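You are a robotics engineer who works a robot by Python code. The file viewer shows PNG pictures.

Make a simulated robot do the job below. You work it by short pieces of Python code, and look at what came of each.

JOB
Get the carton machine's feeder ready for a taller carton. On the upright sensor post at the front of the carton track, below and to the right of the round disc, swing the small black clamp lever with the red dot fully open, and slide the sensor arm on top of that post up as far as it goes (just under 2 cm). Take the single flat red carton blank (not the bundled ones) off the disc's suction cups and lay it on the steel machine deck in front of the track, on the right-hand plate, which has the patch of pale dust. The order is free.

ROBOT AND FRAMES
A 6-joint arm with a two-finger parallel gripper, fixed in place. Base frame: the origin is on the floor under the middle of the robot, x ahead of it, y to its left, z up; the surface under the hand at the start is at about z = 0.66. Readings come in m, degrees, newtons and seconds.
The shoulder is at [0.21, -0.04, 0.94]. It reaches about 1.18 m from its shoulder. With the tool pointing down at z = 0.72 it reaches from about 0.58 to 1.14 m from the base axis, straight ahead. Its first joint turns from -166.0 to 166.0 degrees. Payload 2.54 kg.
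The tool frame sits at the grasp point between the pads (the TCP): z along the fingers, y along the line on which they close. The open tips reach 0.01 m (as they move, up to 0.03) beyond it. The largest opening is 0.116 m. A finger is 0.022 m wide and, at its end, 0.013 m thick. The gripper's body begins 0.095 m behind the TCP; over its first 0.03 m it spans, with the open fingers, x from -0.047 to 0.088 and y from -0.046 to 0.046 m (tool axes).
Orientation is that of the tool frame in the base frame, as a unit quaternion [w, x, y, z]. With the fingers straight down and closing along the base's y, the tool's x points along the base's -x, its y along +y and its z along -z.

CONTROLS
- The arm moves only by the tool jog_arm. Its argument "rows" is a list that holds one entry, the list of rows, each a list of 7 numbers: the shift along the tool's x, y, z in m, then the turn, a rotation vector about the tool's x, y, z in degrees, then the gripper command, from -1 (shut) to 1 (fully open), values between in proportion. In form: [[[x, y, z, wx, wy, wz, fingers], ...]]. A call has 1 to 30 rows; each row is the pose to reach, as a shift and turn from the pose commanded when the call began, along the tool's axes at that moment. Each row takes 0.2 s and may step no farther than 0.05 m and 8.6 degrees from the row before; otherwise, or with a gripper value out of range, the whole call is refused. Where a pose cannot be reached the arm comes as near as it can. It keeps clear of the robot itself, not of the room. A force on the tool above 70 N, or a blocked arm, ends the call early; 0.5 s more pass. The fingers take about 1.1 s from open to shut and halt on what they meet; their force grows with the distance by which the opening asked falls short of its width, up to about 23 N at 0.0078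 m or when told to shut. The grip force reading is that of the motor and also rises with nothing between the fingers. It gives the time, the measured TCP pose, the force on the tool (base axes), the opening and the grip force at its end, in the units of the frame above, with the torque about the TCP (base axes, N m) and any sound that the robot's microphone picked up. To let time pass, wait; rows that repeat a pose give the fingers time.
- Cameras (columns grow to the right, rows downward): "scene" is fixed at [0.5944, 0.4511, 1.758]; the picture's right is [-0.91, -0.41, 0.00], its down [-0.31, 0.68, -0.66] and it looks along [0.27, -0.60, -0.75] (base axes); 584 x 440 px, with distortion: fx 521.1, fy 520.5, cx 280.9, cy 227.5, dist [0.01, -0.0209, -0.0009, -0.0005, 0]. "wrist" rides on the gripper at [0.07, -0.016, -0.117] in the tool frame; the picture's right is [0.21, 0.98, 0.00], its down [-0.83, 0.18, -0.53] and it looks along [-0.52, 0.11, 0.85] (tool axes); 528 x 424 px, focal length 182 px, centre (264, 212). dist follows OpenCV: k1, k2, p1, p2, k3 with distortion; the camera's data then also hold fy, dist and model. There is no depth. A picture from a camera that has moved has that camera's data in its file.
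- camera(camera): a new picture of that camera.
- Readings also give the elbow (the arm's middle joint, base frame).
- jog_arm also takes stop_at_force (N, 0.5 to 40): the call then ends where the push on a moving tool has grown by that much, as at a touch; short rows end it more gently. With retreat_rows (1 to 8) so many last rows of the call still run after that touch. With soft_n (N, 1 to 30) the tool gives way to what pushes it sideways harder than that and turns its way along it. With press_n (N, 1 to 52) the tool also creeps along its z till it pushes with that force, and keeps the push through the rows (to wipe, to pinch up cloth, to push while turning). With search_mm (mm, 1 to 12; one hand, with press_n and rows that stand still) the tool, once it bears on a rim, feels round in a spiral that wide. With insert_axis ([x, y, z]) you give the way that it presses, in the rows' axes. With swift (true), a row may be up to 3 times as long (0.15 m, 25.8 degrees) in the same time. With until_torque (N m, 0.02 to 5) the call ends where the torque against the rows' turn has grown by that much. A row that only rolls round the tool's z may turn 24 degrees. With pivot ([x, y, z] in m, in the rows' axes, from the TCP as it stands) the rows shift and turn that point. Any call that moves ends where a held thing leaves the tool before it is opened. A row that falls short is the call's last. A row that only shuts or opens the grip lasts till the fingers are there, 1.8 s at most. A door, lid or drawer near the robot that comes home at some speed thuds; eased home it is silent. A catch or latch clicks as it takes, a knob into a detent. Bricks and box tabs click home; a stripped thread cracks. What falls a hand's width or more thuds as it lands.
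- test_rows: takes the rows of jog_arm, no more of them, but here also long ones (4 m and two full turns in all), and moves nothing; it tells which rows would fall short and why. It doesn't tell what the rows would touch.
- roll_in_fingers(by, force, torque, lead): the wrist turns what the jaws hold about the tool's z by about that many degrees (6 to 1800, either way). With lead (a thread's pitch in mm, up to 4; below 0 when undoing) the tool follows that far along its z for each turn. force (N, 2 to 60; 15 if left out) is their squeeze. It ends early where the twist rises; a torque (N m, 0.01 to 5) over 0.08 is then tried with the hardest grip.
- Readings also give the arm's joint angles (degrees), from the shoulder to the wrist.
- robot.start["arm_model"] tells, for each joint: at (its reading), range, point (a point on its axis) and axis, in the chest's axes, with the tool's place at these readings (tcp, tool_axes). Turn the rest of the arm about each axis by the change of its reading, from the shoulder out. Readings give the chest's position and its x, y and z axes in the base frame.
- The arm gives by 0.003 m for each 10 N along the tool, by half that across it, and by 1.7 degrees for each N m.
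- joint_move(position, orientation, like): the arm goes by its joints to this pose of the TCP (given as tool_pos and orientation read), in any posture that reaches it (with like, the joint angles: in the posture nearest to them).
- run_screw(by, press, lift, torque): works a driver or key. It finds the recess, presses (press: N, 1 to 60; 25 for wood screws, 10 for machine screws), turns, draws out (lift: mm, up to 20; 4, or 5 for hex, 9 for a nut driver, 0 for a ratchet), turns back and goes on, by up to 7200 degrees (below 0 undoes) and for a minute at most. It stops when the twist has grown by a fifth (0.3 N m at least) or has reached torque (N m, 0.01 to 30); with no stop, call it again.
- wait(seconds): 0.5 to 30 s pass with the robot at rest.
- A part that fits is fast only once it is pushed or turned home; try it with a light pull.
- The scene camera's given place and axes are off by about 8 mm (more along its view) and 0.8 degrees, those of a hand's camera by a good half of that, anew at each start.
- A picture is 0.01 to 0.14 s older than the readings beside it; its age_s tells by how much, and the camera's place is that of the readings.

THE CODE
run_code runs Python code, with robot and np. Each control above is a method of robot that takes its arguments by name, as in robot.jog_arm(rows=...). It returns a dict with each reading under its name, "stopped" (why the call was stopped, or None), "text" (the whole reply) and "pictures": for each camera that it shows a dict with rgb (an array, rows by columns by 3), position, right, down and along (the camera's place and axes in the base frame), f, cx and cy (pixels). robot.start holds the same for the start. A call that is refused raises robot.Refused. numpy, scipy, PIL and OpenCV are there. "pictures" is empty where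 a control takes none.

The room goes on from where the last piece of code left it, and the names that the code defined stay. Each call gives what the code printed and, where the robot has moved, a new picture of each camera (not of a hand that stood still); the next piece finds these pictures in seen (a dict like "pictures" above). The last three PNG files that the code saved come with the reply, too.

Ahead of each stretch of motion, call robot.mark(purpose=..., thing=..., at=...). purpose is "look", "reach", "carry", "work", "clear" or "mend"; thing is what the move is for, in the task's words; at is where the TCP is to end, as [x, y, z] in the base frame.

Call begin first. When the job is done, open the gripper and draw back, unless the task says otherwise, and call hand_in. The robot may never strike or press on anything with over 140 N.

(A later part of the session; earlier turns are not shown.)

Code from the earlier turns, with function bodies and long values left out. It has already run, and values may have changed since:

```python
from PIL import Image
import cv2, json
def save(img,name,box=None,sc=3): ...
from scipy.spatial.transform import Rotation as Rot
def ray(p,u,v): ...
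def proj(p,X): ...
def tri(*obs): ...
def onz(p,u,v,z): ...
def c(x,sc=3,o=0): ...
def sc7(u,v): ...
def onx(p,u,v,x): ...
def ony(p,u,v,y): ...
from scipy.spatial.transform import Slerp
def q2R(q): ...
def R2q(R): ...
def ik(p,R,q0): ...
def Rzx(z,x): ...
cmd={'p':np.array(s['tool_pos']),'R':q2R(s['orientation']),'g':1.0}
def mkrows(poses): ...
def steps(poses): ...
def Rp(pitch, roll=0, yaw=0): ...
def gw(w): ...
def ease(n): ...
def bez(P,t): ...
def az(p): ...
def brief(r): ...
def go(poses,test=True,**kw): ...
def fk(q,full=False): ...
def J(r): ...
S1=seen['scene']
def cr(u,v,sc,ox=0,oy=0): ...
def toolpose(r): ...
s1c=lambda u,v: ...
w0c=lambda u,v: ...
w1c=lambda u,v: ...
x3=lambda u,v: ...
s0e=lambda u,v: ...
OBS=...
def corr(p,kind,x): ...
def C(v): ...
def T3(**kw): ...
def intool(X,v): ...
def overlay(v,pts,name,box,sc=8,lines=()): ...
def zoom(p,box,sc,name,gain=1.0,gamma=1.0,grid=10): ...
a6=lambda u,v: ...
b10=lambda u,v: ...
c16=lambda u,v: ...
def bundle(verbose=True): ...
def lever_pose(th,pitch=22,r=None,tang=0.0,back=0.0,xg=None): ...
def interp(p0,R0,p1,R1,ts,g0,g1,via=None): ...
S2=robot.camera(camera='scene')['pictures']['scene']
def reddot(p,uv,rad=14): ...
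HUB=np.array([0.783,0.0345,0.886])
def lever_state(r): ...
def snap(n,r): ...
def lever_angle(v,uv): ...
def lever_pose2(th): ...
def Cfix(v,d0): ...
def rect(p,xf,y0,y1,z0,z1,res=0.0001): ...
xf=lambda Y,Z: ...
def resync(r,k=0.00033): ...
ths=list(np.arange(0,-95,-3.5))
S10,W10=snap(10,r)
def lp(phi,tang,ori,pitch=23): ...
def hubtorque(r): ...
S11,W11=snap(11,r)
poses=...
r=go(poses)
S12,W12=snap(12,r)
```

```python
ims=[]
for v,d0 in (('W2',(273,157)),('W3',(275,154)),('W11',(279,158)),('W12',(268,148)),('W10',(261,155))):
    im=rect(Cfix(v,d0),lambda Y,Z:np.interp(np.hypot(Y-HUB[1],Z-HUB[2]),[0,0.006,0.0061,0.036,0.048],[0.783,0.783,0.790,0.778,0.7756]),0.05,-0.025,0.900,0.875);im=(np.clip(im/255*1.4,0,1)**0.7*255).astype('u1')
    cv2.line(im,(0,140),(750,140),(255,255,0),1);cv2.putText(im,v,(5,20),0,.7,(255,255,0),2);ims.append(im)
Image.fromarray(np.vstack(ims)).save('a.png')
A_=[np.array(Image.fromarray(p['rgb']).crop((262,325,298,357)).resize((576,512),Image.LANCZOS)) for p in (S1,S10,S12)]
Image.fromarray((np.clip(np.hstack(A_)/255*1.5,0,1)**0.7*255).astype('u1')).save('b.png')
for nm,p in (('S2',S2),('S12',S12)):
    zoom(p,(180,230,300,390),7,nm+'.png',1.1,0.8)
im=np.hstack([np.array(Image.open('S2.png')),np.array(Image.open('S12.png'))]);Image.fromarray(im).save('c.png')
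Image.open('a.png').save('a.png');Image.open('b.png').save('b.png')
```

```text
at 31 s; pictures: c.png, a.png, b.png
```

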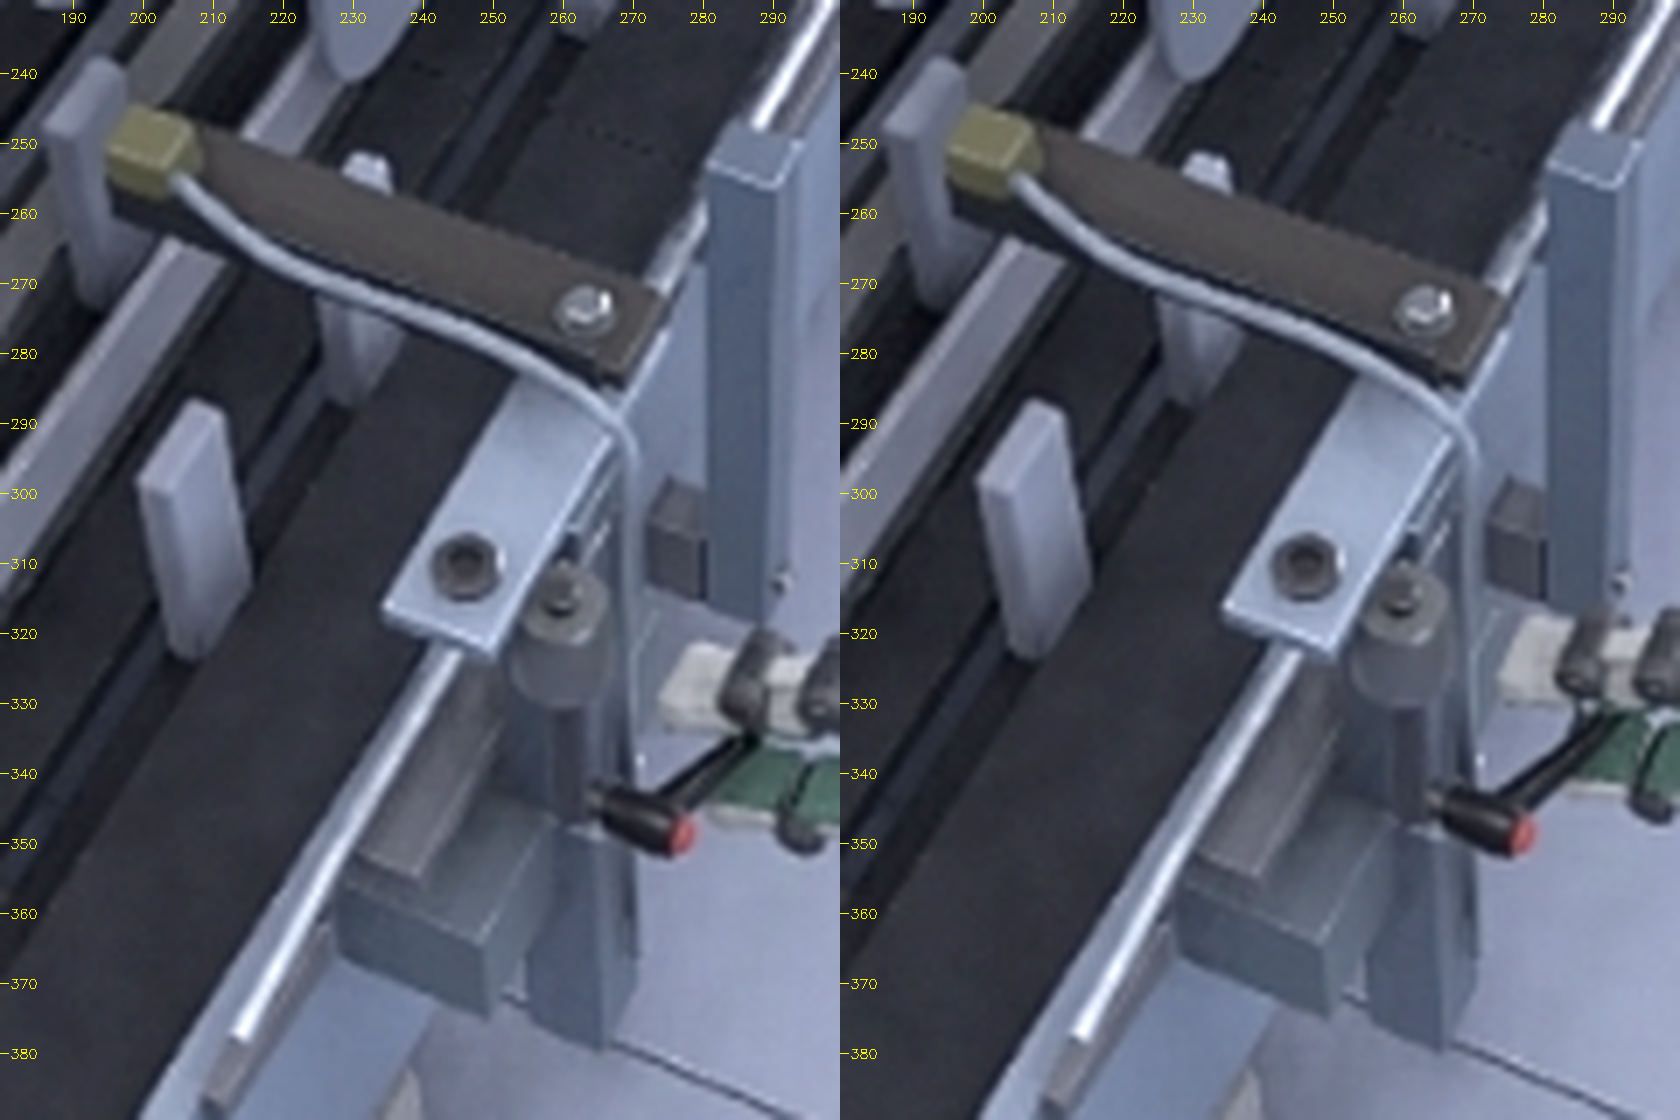

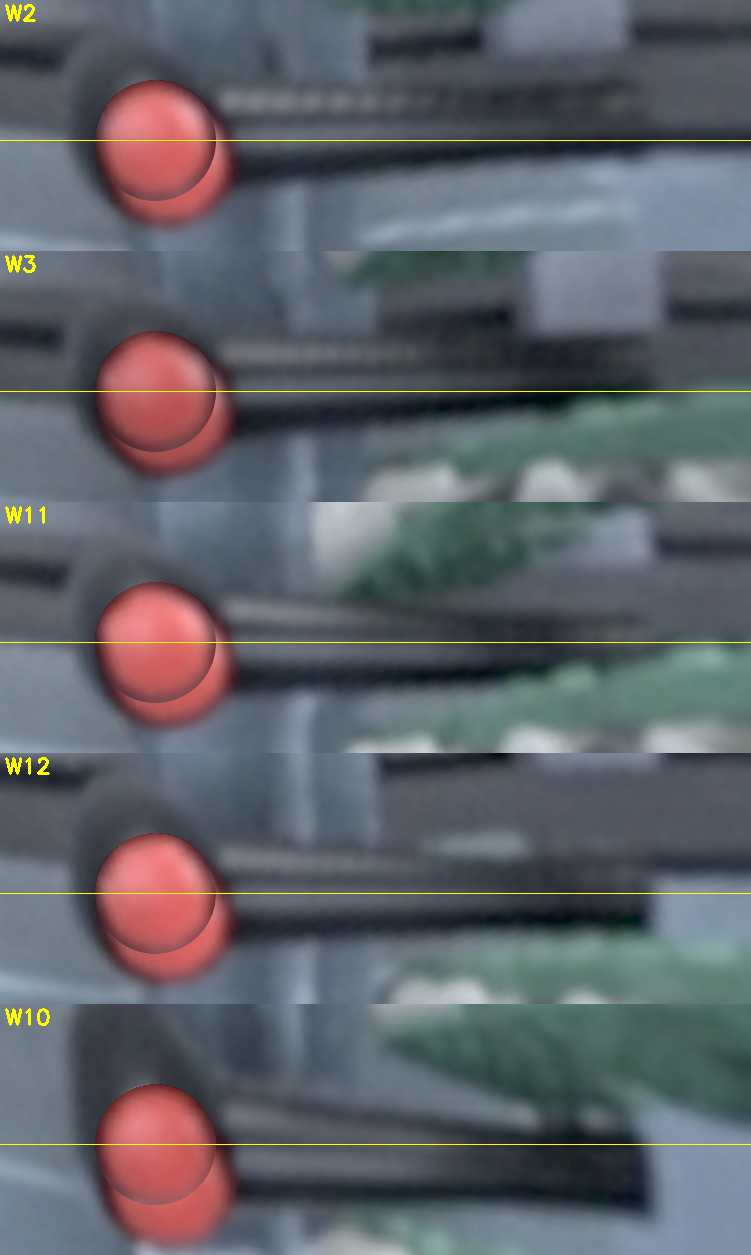

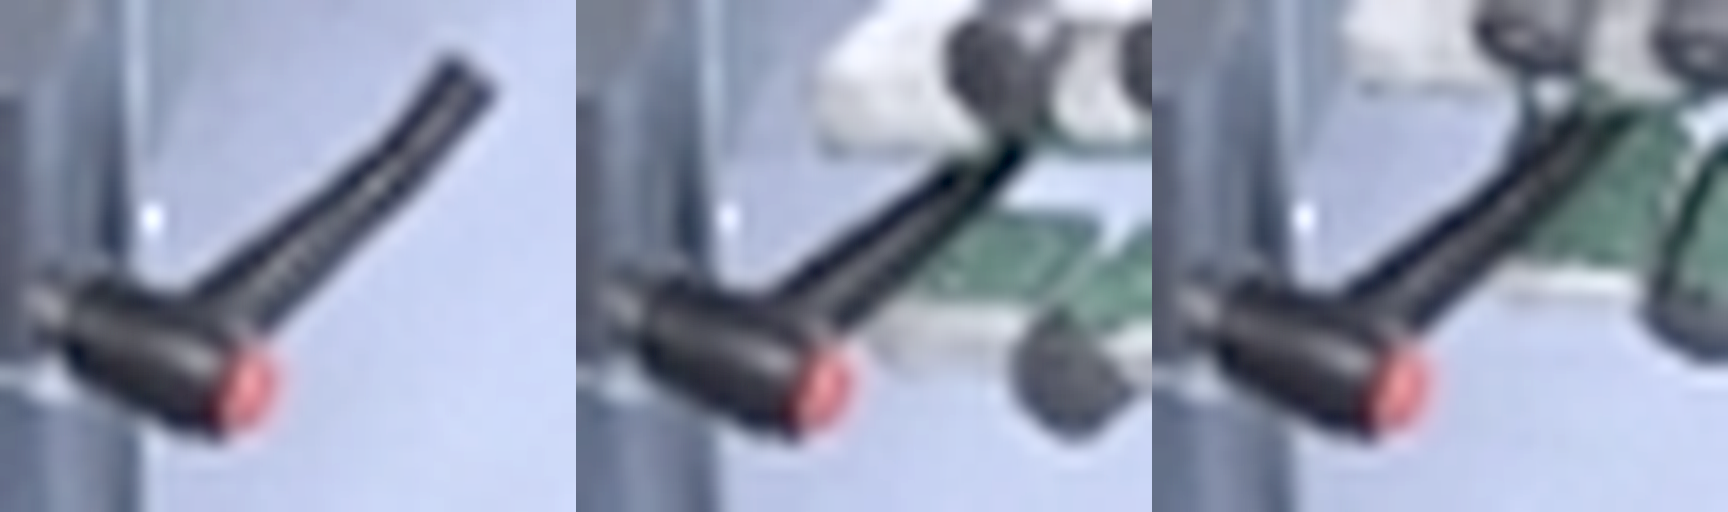

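```python
RE=0.0405;XE=0.777
def push_pose(phi,lead,ori_lead=8,pitch=None,zc=0.019):
    # closed fingers' +x side on the handle tip at angle phi; lead = commanded travel past contact, clockwise
    if pitch is None: pitch=np.interp(-phi,[0,20,45,90,135,180],[24,27,31,36,33,26])
    t=np.radians(phi);rad=np.array([0,-np.cos(t),np.sin(t)]);tcw=-np.array([0,np.sin(t),np.cos(t)])
    E=np.array([XE,HUB[1],HUB[2]])+RE*rad
    z=Rp(pitch,0,az(E))[:,2];t2=np.radians(phi-ori_lead);h=np.array([-0.3,-np.cos(t2),np.sin(t2)])
    R=Rzx(z,-h)@Rot.from_euler('z',-90,degrees=True).as_matrix()
    G=E-0.016*R[:,0]+lead*tcw
    return G-zc*z,R
pa,Ra=lp(0,0.001,4);pb,Rb=push_pose(0,-0.005)
print(Rb.round(2),pb)
poses=[(*lp(2,t,o),gw(0.019)) for t,o in ((.014,8),(.007,6),(.001,4))]
z=Ra[:,2]
poses+=[(pa-z*d,Ra,gw(0.019)) for d in (0.008,0.02,0.03)]
sl=Slerp([0,1],Rot.from_matrix([Ra,Rb]));n=12
for i in range(1,n+1):
    t=i/n;poses.append((bez([pa-z*0.03,pa-z*0.042+[0,0,0.004],pb-Rb[:,2]*0.04+[0,0,0.004],pb-Rb[:,2]*0.018+[0,0,0.004]],t),sl(t).as_matrix(),gw(0.019*max(0,1-2*t))))
poses+=[(pb-Rb[:,2]*d+[0,0,h],Rb,-1) for d,h in ((0.009,0.003),(0.003,0.001),(0,0))]
print(len(poses),steps(poses))
for ph in (0,-30,-60,-90,-120,-150):
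    p,R=push_pose(ph,0.014);print(ph,p.round(3),ik(p,R,np.array([0,5,150,0,22,-ph]))[0].round(0))
robot.mark(purpose='reach',thing='black clamp lever with the red dot',at=pb.tolist())
r=go(poses)
print('offset',(np.array(r['tool_pos'])-cmd['p']).round(4))
S13,W13=snap(13,r)
zoom(W13,(190,110,370,270),8,'b.png',1.3,0.7)
zoom(S13,(240,290,350,380),12,'c.png',1.1,0.8)
```

```text
[[-0.41  0.05  0.91]
 [ 0.25  0.97  0.05]
 [-0.88  0.25 -0.41]] [ 0.76618802 -0.01099553  0.91279784]
21 [0.012 6.678]
0 [ 0.766 -0.011  0.894] [ -3.  15. 163.   2.  24.  14.]
-30 [ 0.767 -0.005  0.873] [ -3.  16. 163.   1.  29.  41.]
-60 [0.765 0.01  0.859] [ -5.  16. 162.   1.  33.  69.]
-90 [0.762 0.031 0.854] [ -7.  15. 160.   0.  36. 100.]
-120 [0.758 0.051 0.86 ] [ -9.  15. 160.   0.  34. 131.]
-150 [0.755 0.066 0.875] [-11.  14. 160.  -0.  31. 159.]
{'stopped': None, 'time_s': 35.7, 'tool_pos': [0.7657, -0.0087, 0.9112], 'orientation': [0.54, 0.083, 0.833, 0.087], 'ft_force': [0.5, -0.6, 0.2], 'wrist_torque': [0.04, 0.02, 0.01], 'gripper_width': 0.0, 'finger_force': 19.1, 'joint angles': [-3.1, 10.9, 0.0, 158.1, 0.5, 23.6, 14.3], 'elbow': [0.2957, -0.0352, 1.3751], "joints allow a turn about the tool's z of": [160.0, -180.0]}
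offset [-0.0005  0.0023 -0.0016]
at 36 s; pictures: scene, wrist, b.png, c.png
```

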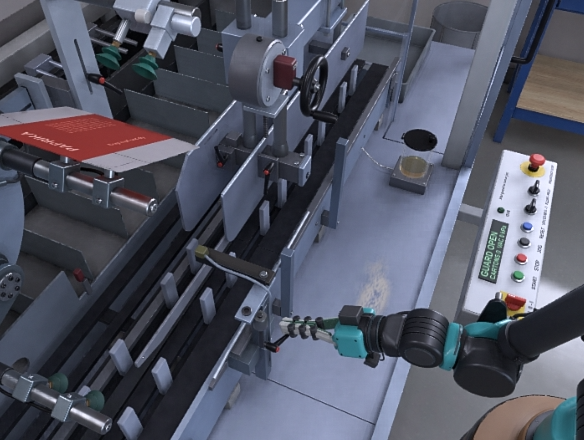

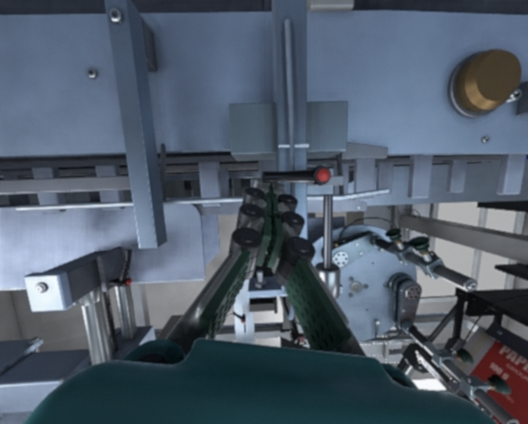

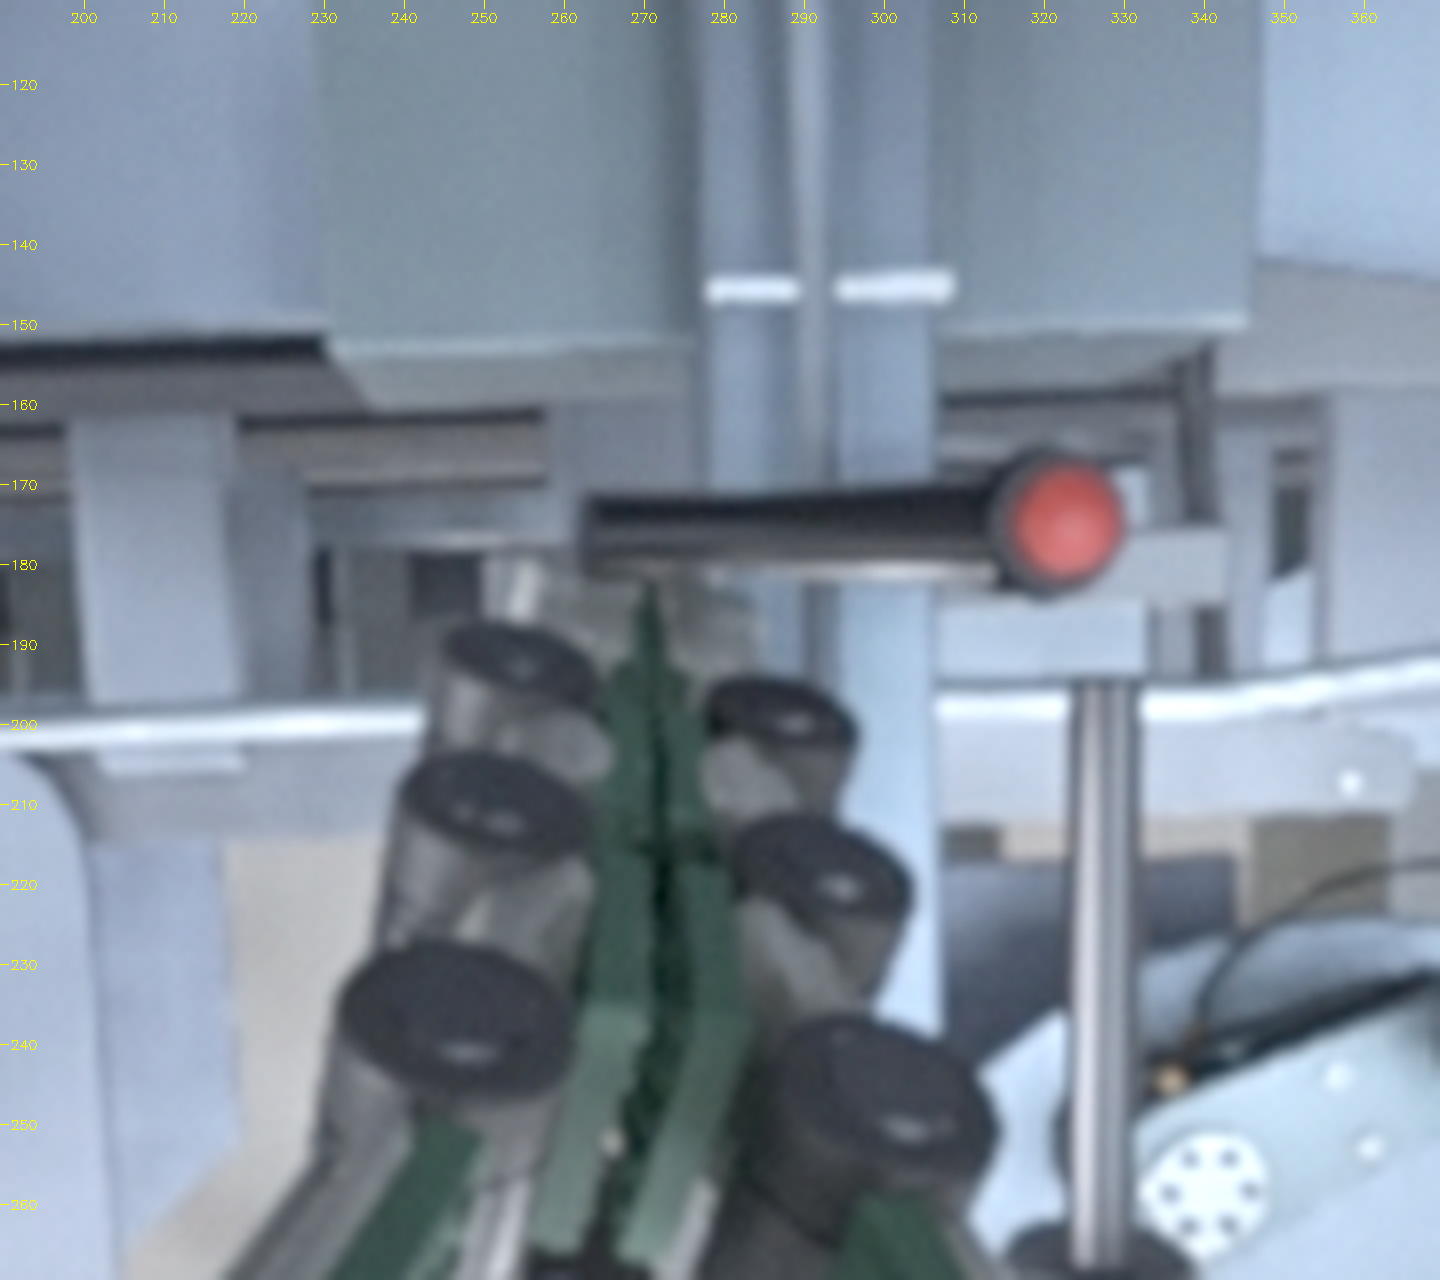

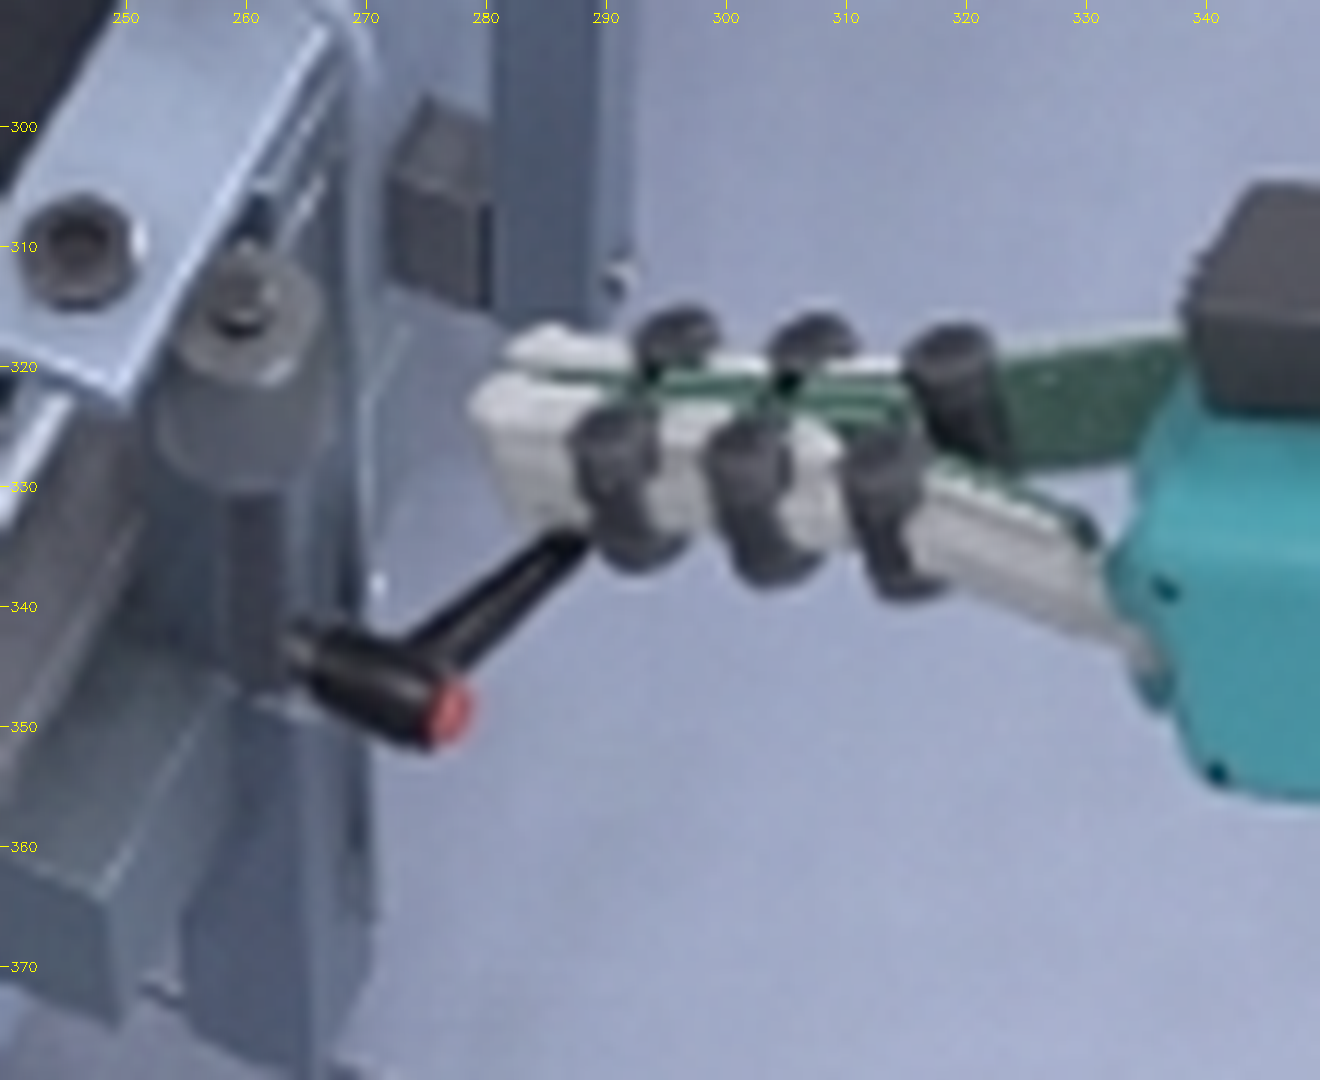

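```python
OBS['dot']['W13']=reddot(W13,(323,175))
OBS['tipb']={'W13':(262.3,176.3),'W12':(252.3,208.3),'W10':(268.7,216.4)}
OBS['blk']['W13']=(345.3,149.5);OBS['blk']['W2']=cr(553,396,4,130,0)
OBS['railscrew']['W13']=(358.3,207.2);OBS['railscrew']['W2']=cr(1031,100,4,130,0)
OBS['rod1']['W2']=cr(876,24,4,130,0)
OBS['dot3']['W2']=cr(1526,913,4,130,0)
OBS['pl_fl']['W2']=cr(1447,523,4,130,0);OBS['pl_fr']['W2']=cr(1110,1033,4,130,0)
OBS['p2bolt']['W2']=cr(203,980,4,130,0);OBS['p2bolt']['W13']=(115,15.5)
OBS['flange']={'W1':x3(1377,263),'W2':cr(1495,136,4,130,0),'W13':(340.3,258.5)}
CAL,PT=bundle()
print(intool(PT['tipb'],'W13'),intool(PT['dot'],'W13'))
zoom(W13,(200,180,528,424),5,'b.png',1.2,0.8,grid=20)
```

```text
scene [ 0.0071  0.0113 -0.0236] [ 0.37  0.03 -0.31] wrist [-0.002   0.003   0.0041] [ 0.34 -0.36 -0.19]
dot [0.7799 0.0359 0.8881] [1.  0.4 0.6]
tip [ 0.7736 -0.0126  0.8903] [1.1 0.8 0.7]
bolt [ 0.8304 -0.0158  1.0347] [0.7 0.6 0.9]
cap [0.8287 0.0578 1.0194] [0.8 0.8 0.9]
knob [0.8048 0.053  1.017 ] [1.2 0.6 0.8]
pl_fl [0.8149 0.0713 1.013 ] [0.8 0.5 0.8]
pl_fr [ 0.8147 -0.0317  1.0122] [0.8 0.6 0.9]
p2bolt [ 0.8238 -0.1369  0.7406] [1.8 1.6 1.8]
flag [1.2059 0.0661 0.9234] [3.  1.6 3. ]
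dot3 [ 1.1402 -0.0766  1.3018] [1.7 1.5 1.9]
blk [0.8214 0.0745 0.8621] [1.3 0.6 0.7]
rod1 [0.8542 0.144  0.9061] [1.2 0.8 0.6]
rod2 [ 0.8565 -0.2978  0.9098] [1.1 1.9 1.8]
seam [ 0.5701 -0.0014  0.6629] [1.7 1.4 3.5]
dot2 [ 0.9339 -0.2435  1.046 ] [3.5 4.5 6.1]
sens [ 0.9505 -0.0087  1.0484] [1.3 0.9 1.9]
railscrew [0.9731 0.1743 0.9428] [1.2 0.9 0.8]
tipb [ 0.7707 -0.0124  0.8889] [1.5 0.5 0.6]
flange [1.1515 0.2251 1.1216] [6.1 2.5 2.4]
scrR [ 0.017   0.0444 -0.1438]
scrF [ 0.0169  0.0448 -0.11  ]
o_tip [0.0106 0.0576 0.0068]
o_b [ 0.0104  0.0586 -0.016 ]
o_b2 [ 0.01    0.0596 -0.0397]
c_tip [0.0102 0.0147 0.0293]
c_b3 [ 0.0107  0.0175 -0.0421]
[(('dot', 'W13'), [-0.1, -1.3]), (('tip', 'W0'), [-1.3, -0.6]), (('tipb', 'W10'), [3.4, 0.9]), (('o_b', 'W0'), [-1.8, -0.7]), (('o_b2', 'W0'), [-2.3, 0.7]), (('o_b2', 'W0'), [-2.0, -1.0]), (('c_tip', 'W1'), [1.3, 1.0]), (('c_tip', 'W1'), [2.2, -0.5]), (('c_b3', 'W1'), [1.5, 1.0]), (('c_b3', 'W1'), [2.8, -0.4]), (('c_b3', 'W1'), [3.3, -0.5])]
[ 0.0169 -0.0086  0.0133] [0.0251 0.0385 0.0247]
at 36 s; pictures: b.png
```

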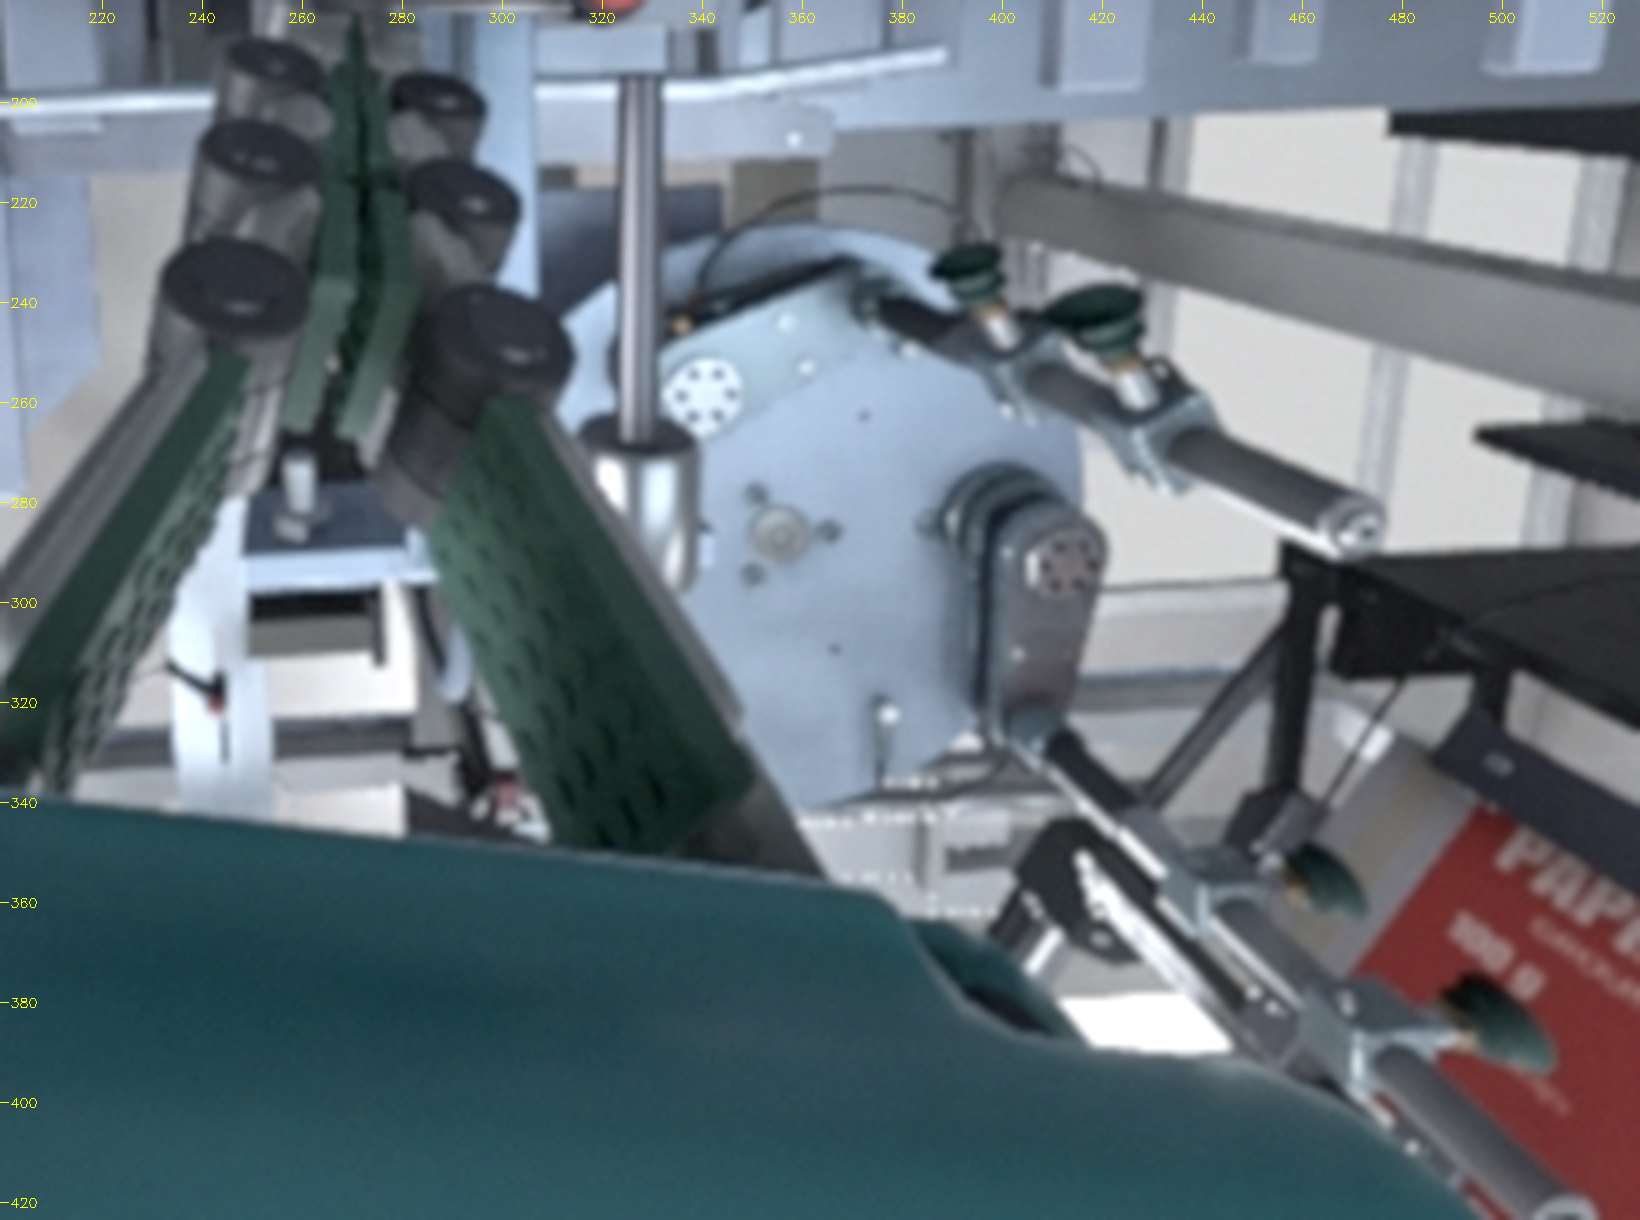

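```python
cmd['p']=cmd['p']+0.7*(np.array(r['tool_pos'])-cmd['p'])
HUB=np.array([0.781,0.035,0.8865]);XE=0.7745
poses=[(*push_pose(0,l),-1) for l in (-0.002,0.002,0.006,0.009,0.012,0.014)]
poses+=[(*push_pose(ph,0.015),-1) for ph in np.arange(-1.5,-26,-3.0)]
poses+=[poses[-1]]
print(len(poses),steps(poses))
robot.mark(purpose='work',thing='black clamp lever with the red dot',at=push_pose(-90,0)[0].tolist())
r=go(poses)
def push_state(r):
    tp,tR=toolpose(r);E=tp+0.019*tR[:,2]+0.016*tR[:,0];d=E-HUB
    return 'phi',np.degrees(np.arctan2(d[2],-d[1])).round(1),'r',np.hypot(d[1],d[2]).round(4),'x',E[0].round(4),'T',hubtorque(r),'|F|',np.linalg.norm(r['ft_force']).round(1)
print(push_state(r))
S14,W14=snap(14,r)
zoom(W14,(190,110,370,270),8,'b.png',1.3,0.7)
zoom(S14,(240,290,350,380),12,'c.png',1.1,0.8)
```

```text
16 [0.004 2.814]
{'stopped': None, 'time_s': 39.0, 'tool_pos': [0.7615, -0.0077, 0.8756], 'orientation': [0.486, 0.255, 0.815, 0.185], 'ft_force': [1.2, -2.2, 2.1], 'wrist_torque': [0.01, -0.05, -0.04], 'gripper_width': 0.0, 'finger_force': 19.1, 'joint angles': [-3.4, 16.2, 0.0, 163.6, -0.1, 27.3, 38.2], 'elbow': [0.3322, -0.0326, 1.3668], "joints allow a turn about the tool's z of": [130.0, -210.0]}
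('phi', np.float64(-43.8), 'r', np.float64(0.0445), 'x', np.float64(0.772), 'T', array([-0.1 , -0.02,  0.05]), '|F|', np.float64(3.3))
at 39 s; pictures: scene, wrist, b.png, c.png
```

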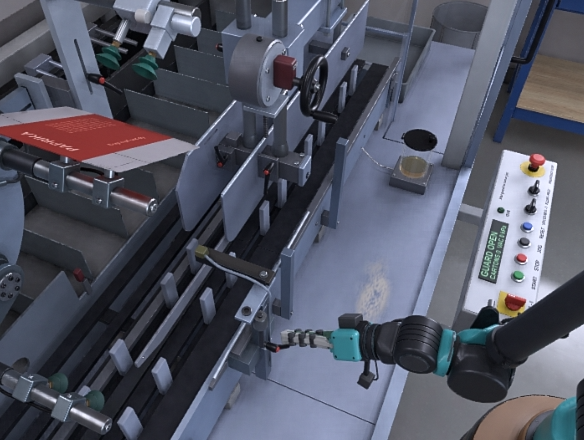

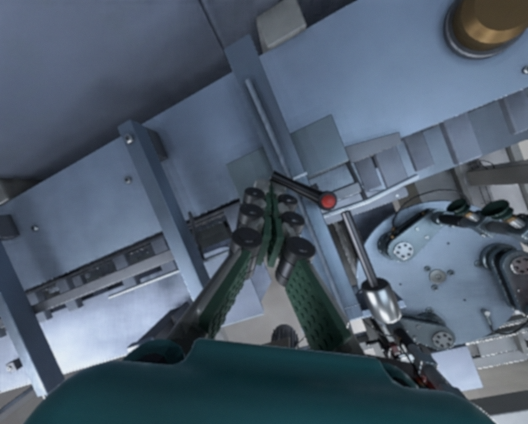

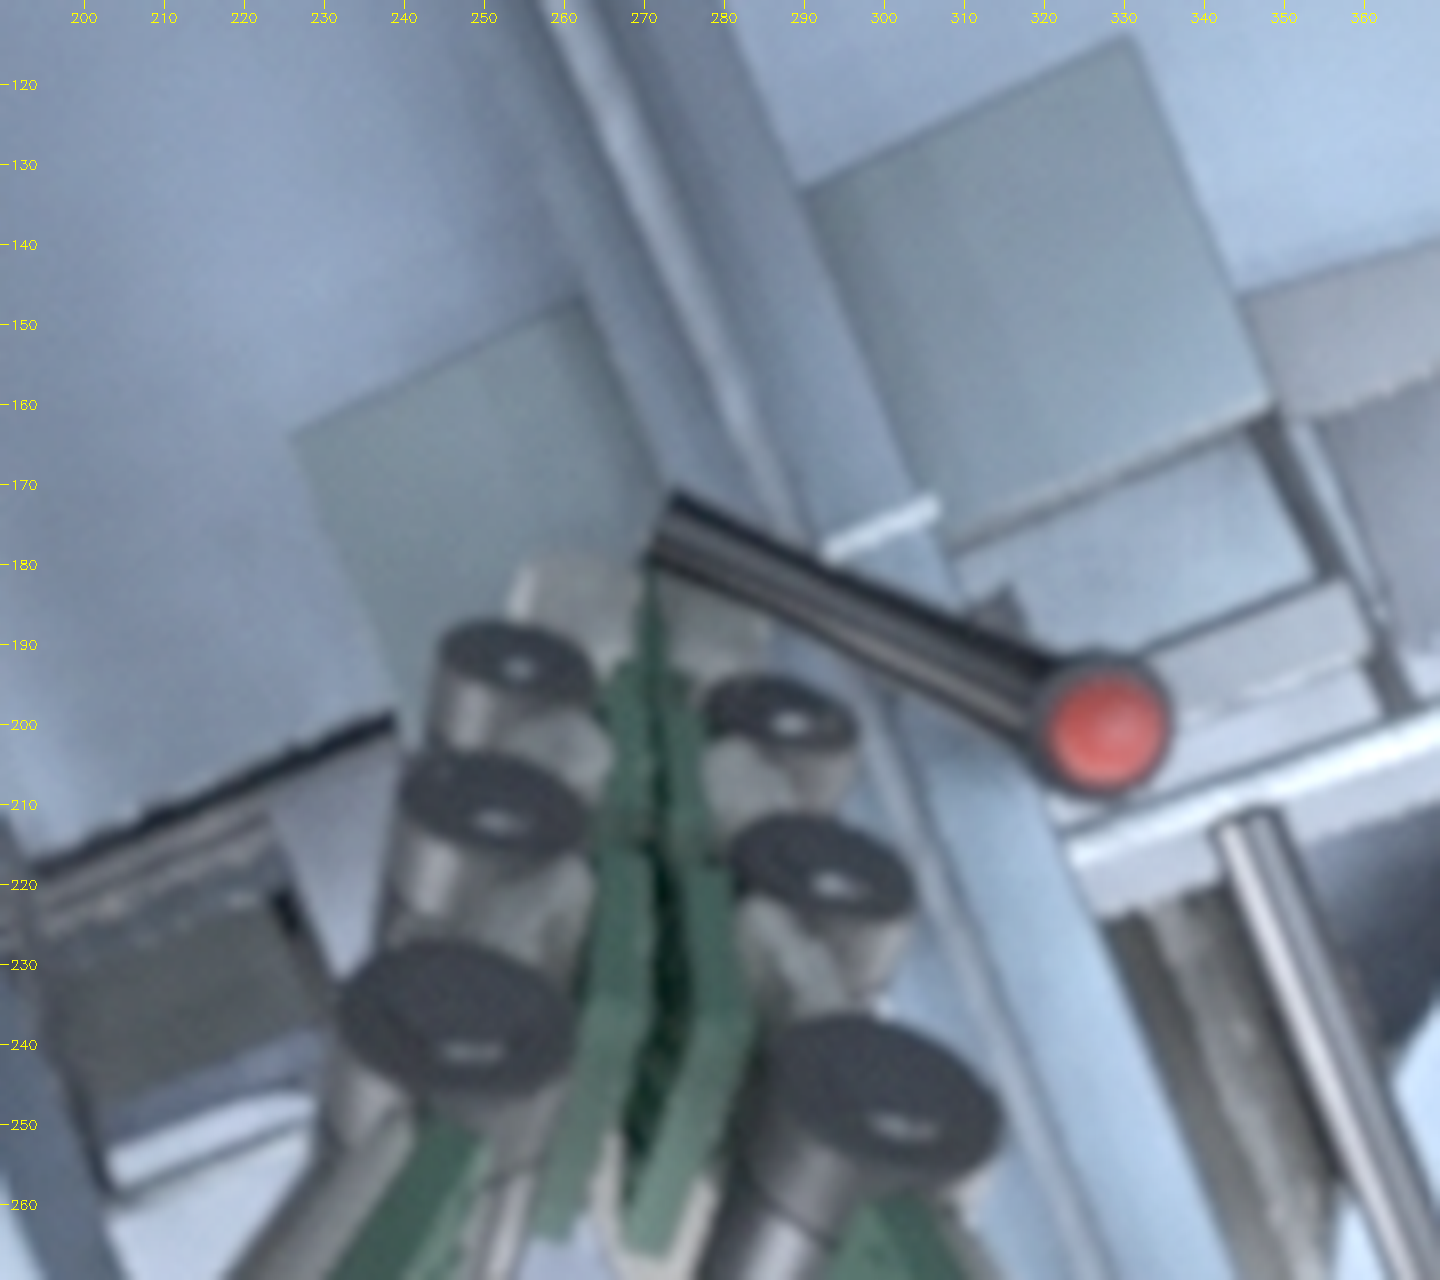

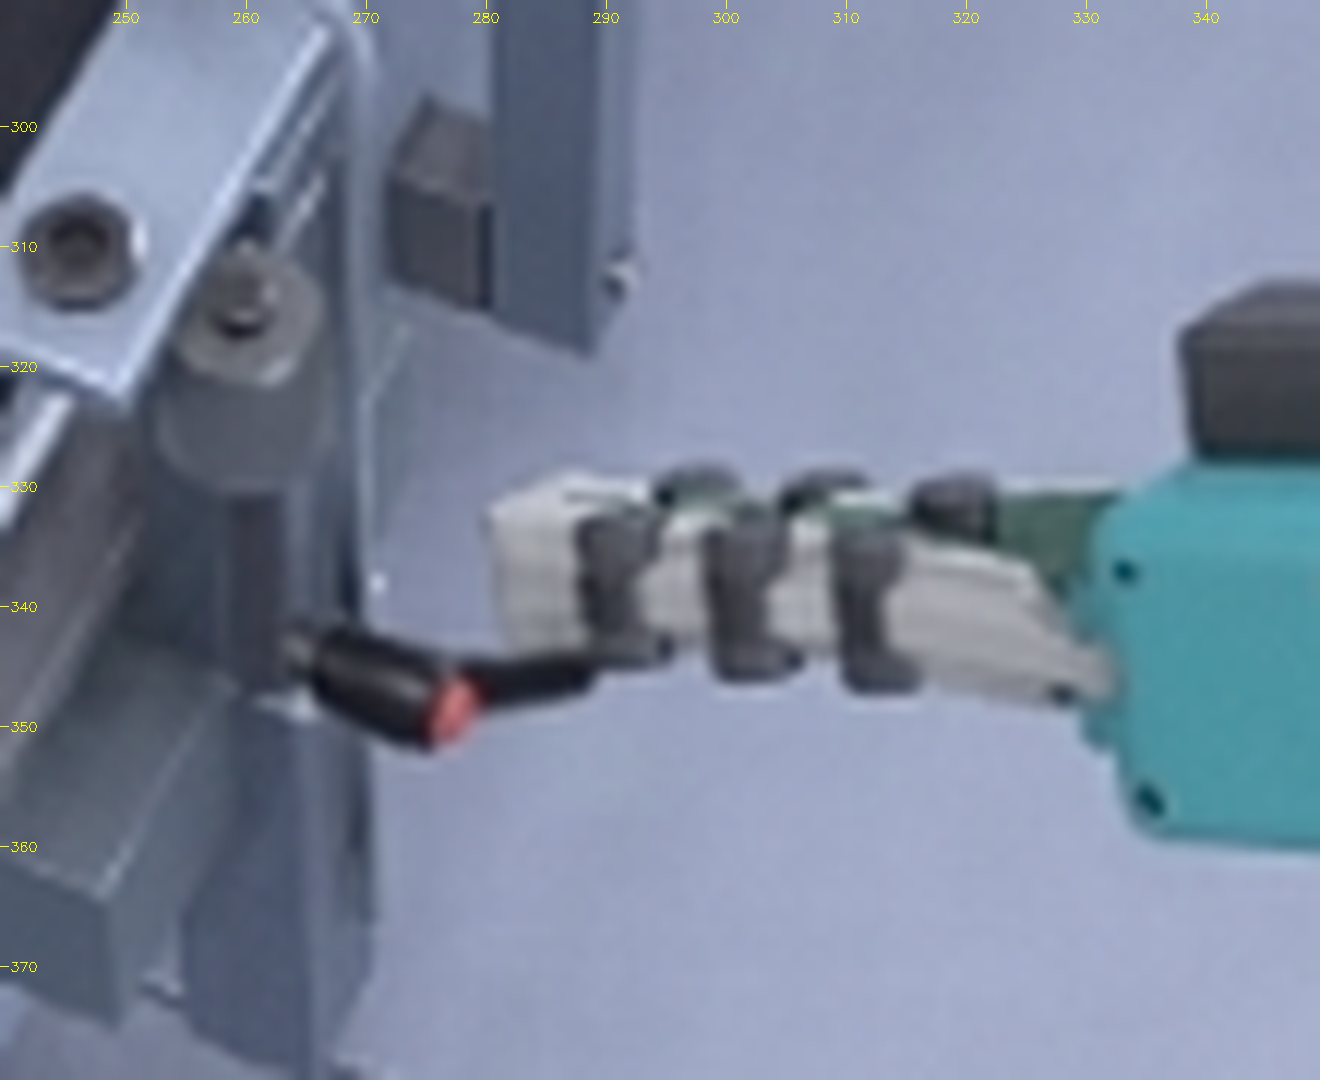

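```python
poses=[]
for i,ph in enumerate(np.arange(-46,-145,-4.0)):
    RE=np.interp(i,[0,6],[0.043,0.037])
    poses.append((*push_pose(ph,0.0,ori_lead=np.interp(i,[0,6],[-7,2]),pitch=np.interp(-ph,[44,60,90,135,180],[28.5,32,35,33,26])),-1))
print(len(poses),steps(poses))
robot.mark(purpose='work',thing='black clamp lever with the red dot',at=push_pose(-90,0)[0].tolist())
r=go(poses,stop_at_force=12)
print(push_state(r))
S15,W15=snap(15,r)
zoom(W15,(190,110,370,270),8,'b.png',1.3,0.7)
zoom(S15,(240,300,350,390),12,'c.png',1.1,0.8)
```

```text
25 [3.000e-03 5.117e+00]
{'stopped': "stopped in row 13: the force on the tool changed by as much as was asked; the commanded pose now lies on the row's line, as far along as the tool got", 'time_s': 42.0, 'tool_pos': [0.7617, 0.0111, 0.861], 'orientation': [0.317, 0.578, 0.669, 0.344], 'ft_force': [-0.3, -4.4, 0.9], 'wrist_torque': [-0.07, -0.05, -0.07], 'gripper_width': 0.0, 'finger_force': 19.8, 'joint angles': [-4.4, 15.0, 0.0, 159.9, 3.1, 34.2, 84.4], 'elbow': [0.3231, -0.0335, 1.3706], "joints allow a turn about the tool's z of": [90.0, -250.0], 'stopped in row 13': "the force on the tool changed by as much as was asked; the commanded pose now lies on the row's line, as far along as the tool got"}
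('phi', np.float64(-80.3), 'r', np.float64(0.0371), 'x', np.float64(0.7752), 'T', array([-0.2 , -0.02,  0.01]), '|F|', np.float64(4.5))
at 42 s; pictures: scene, wrist, b.png, c.png
```

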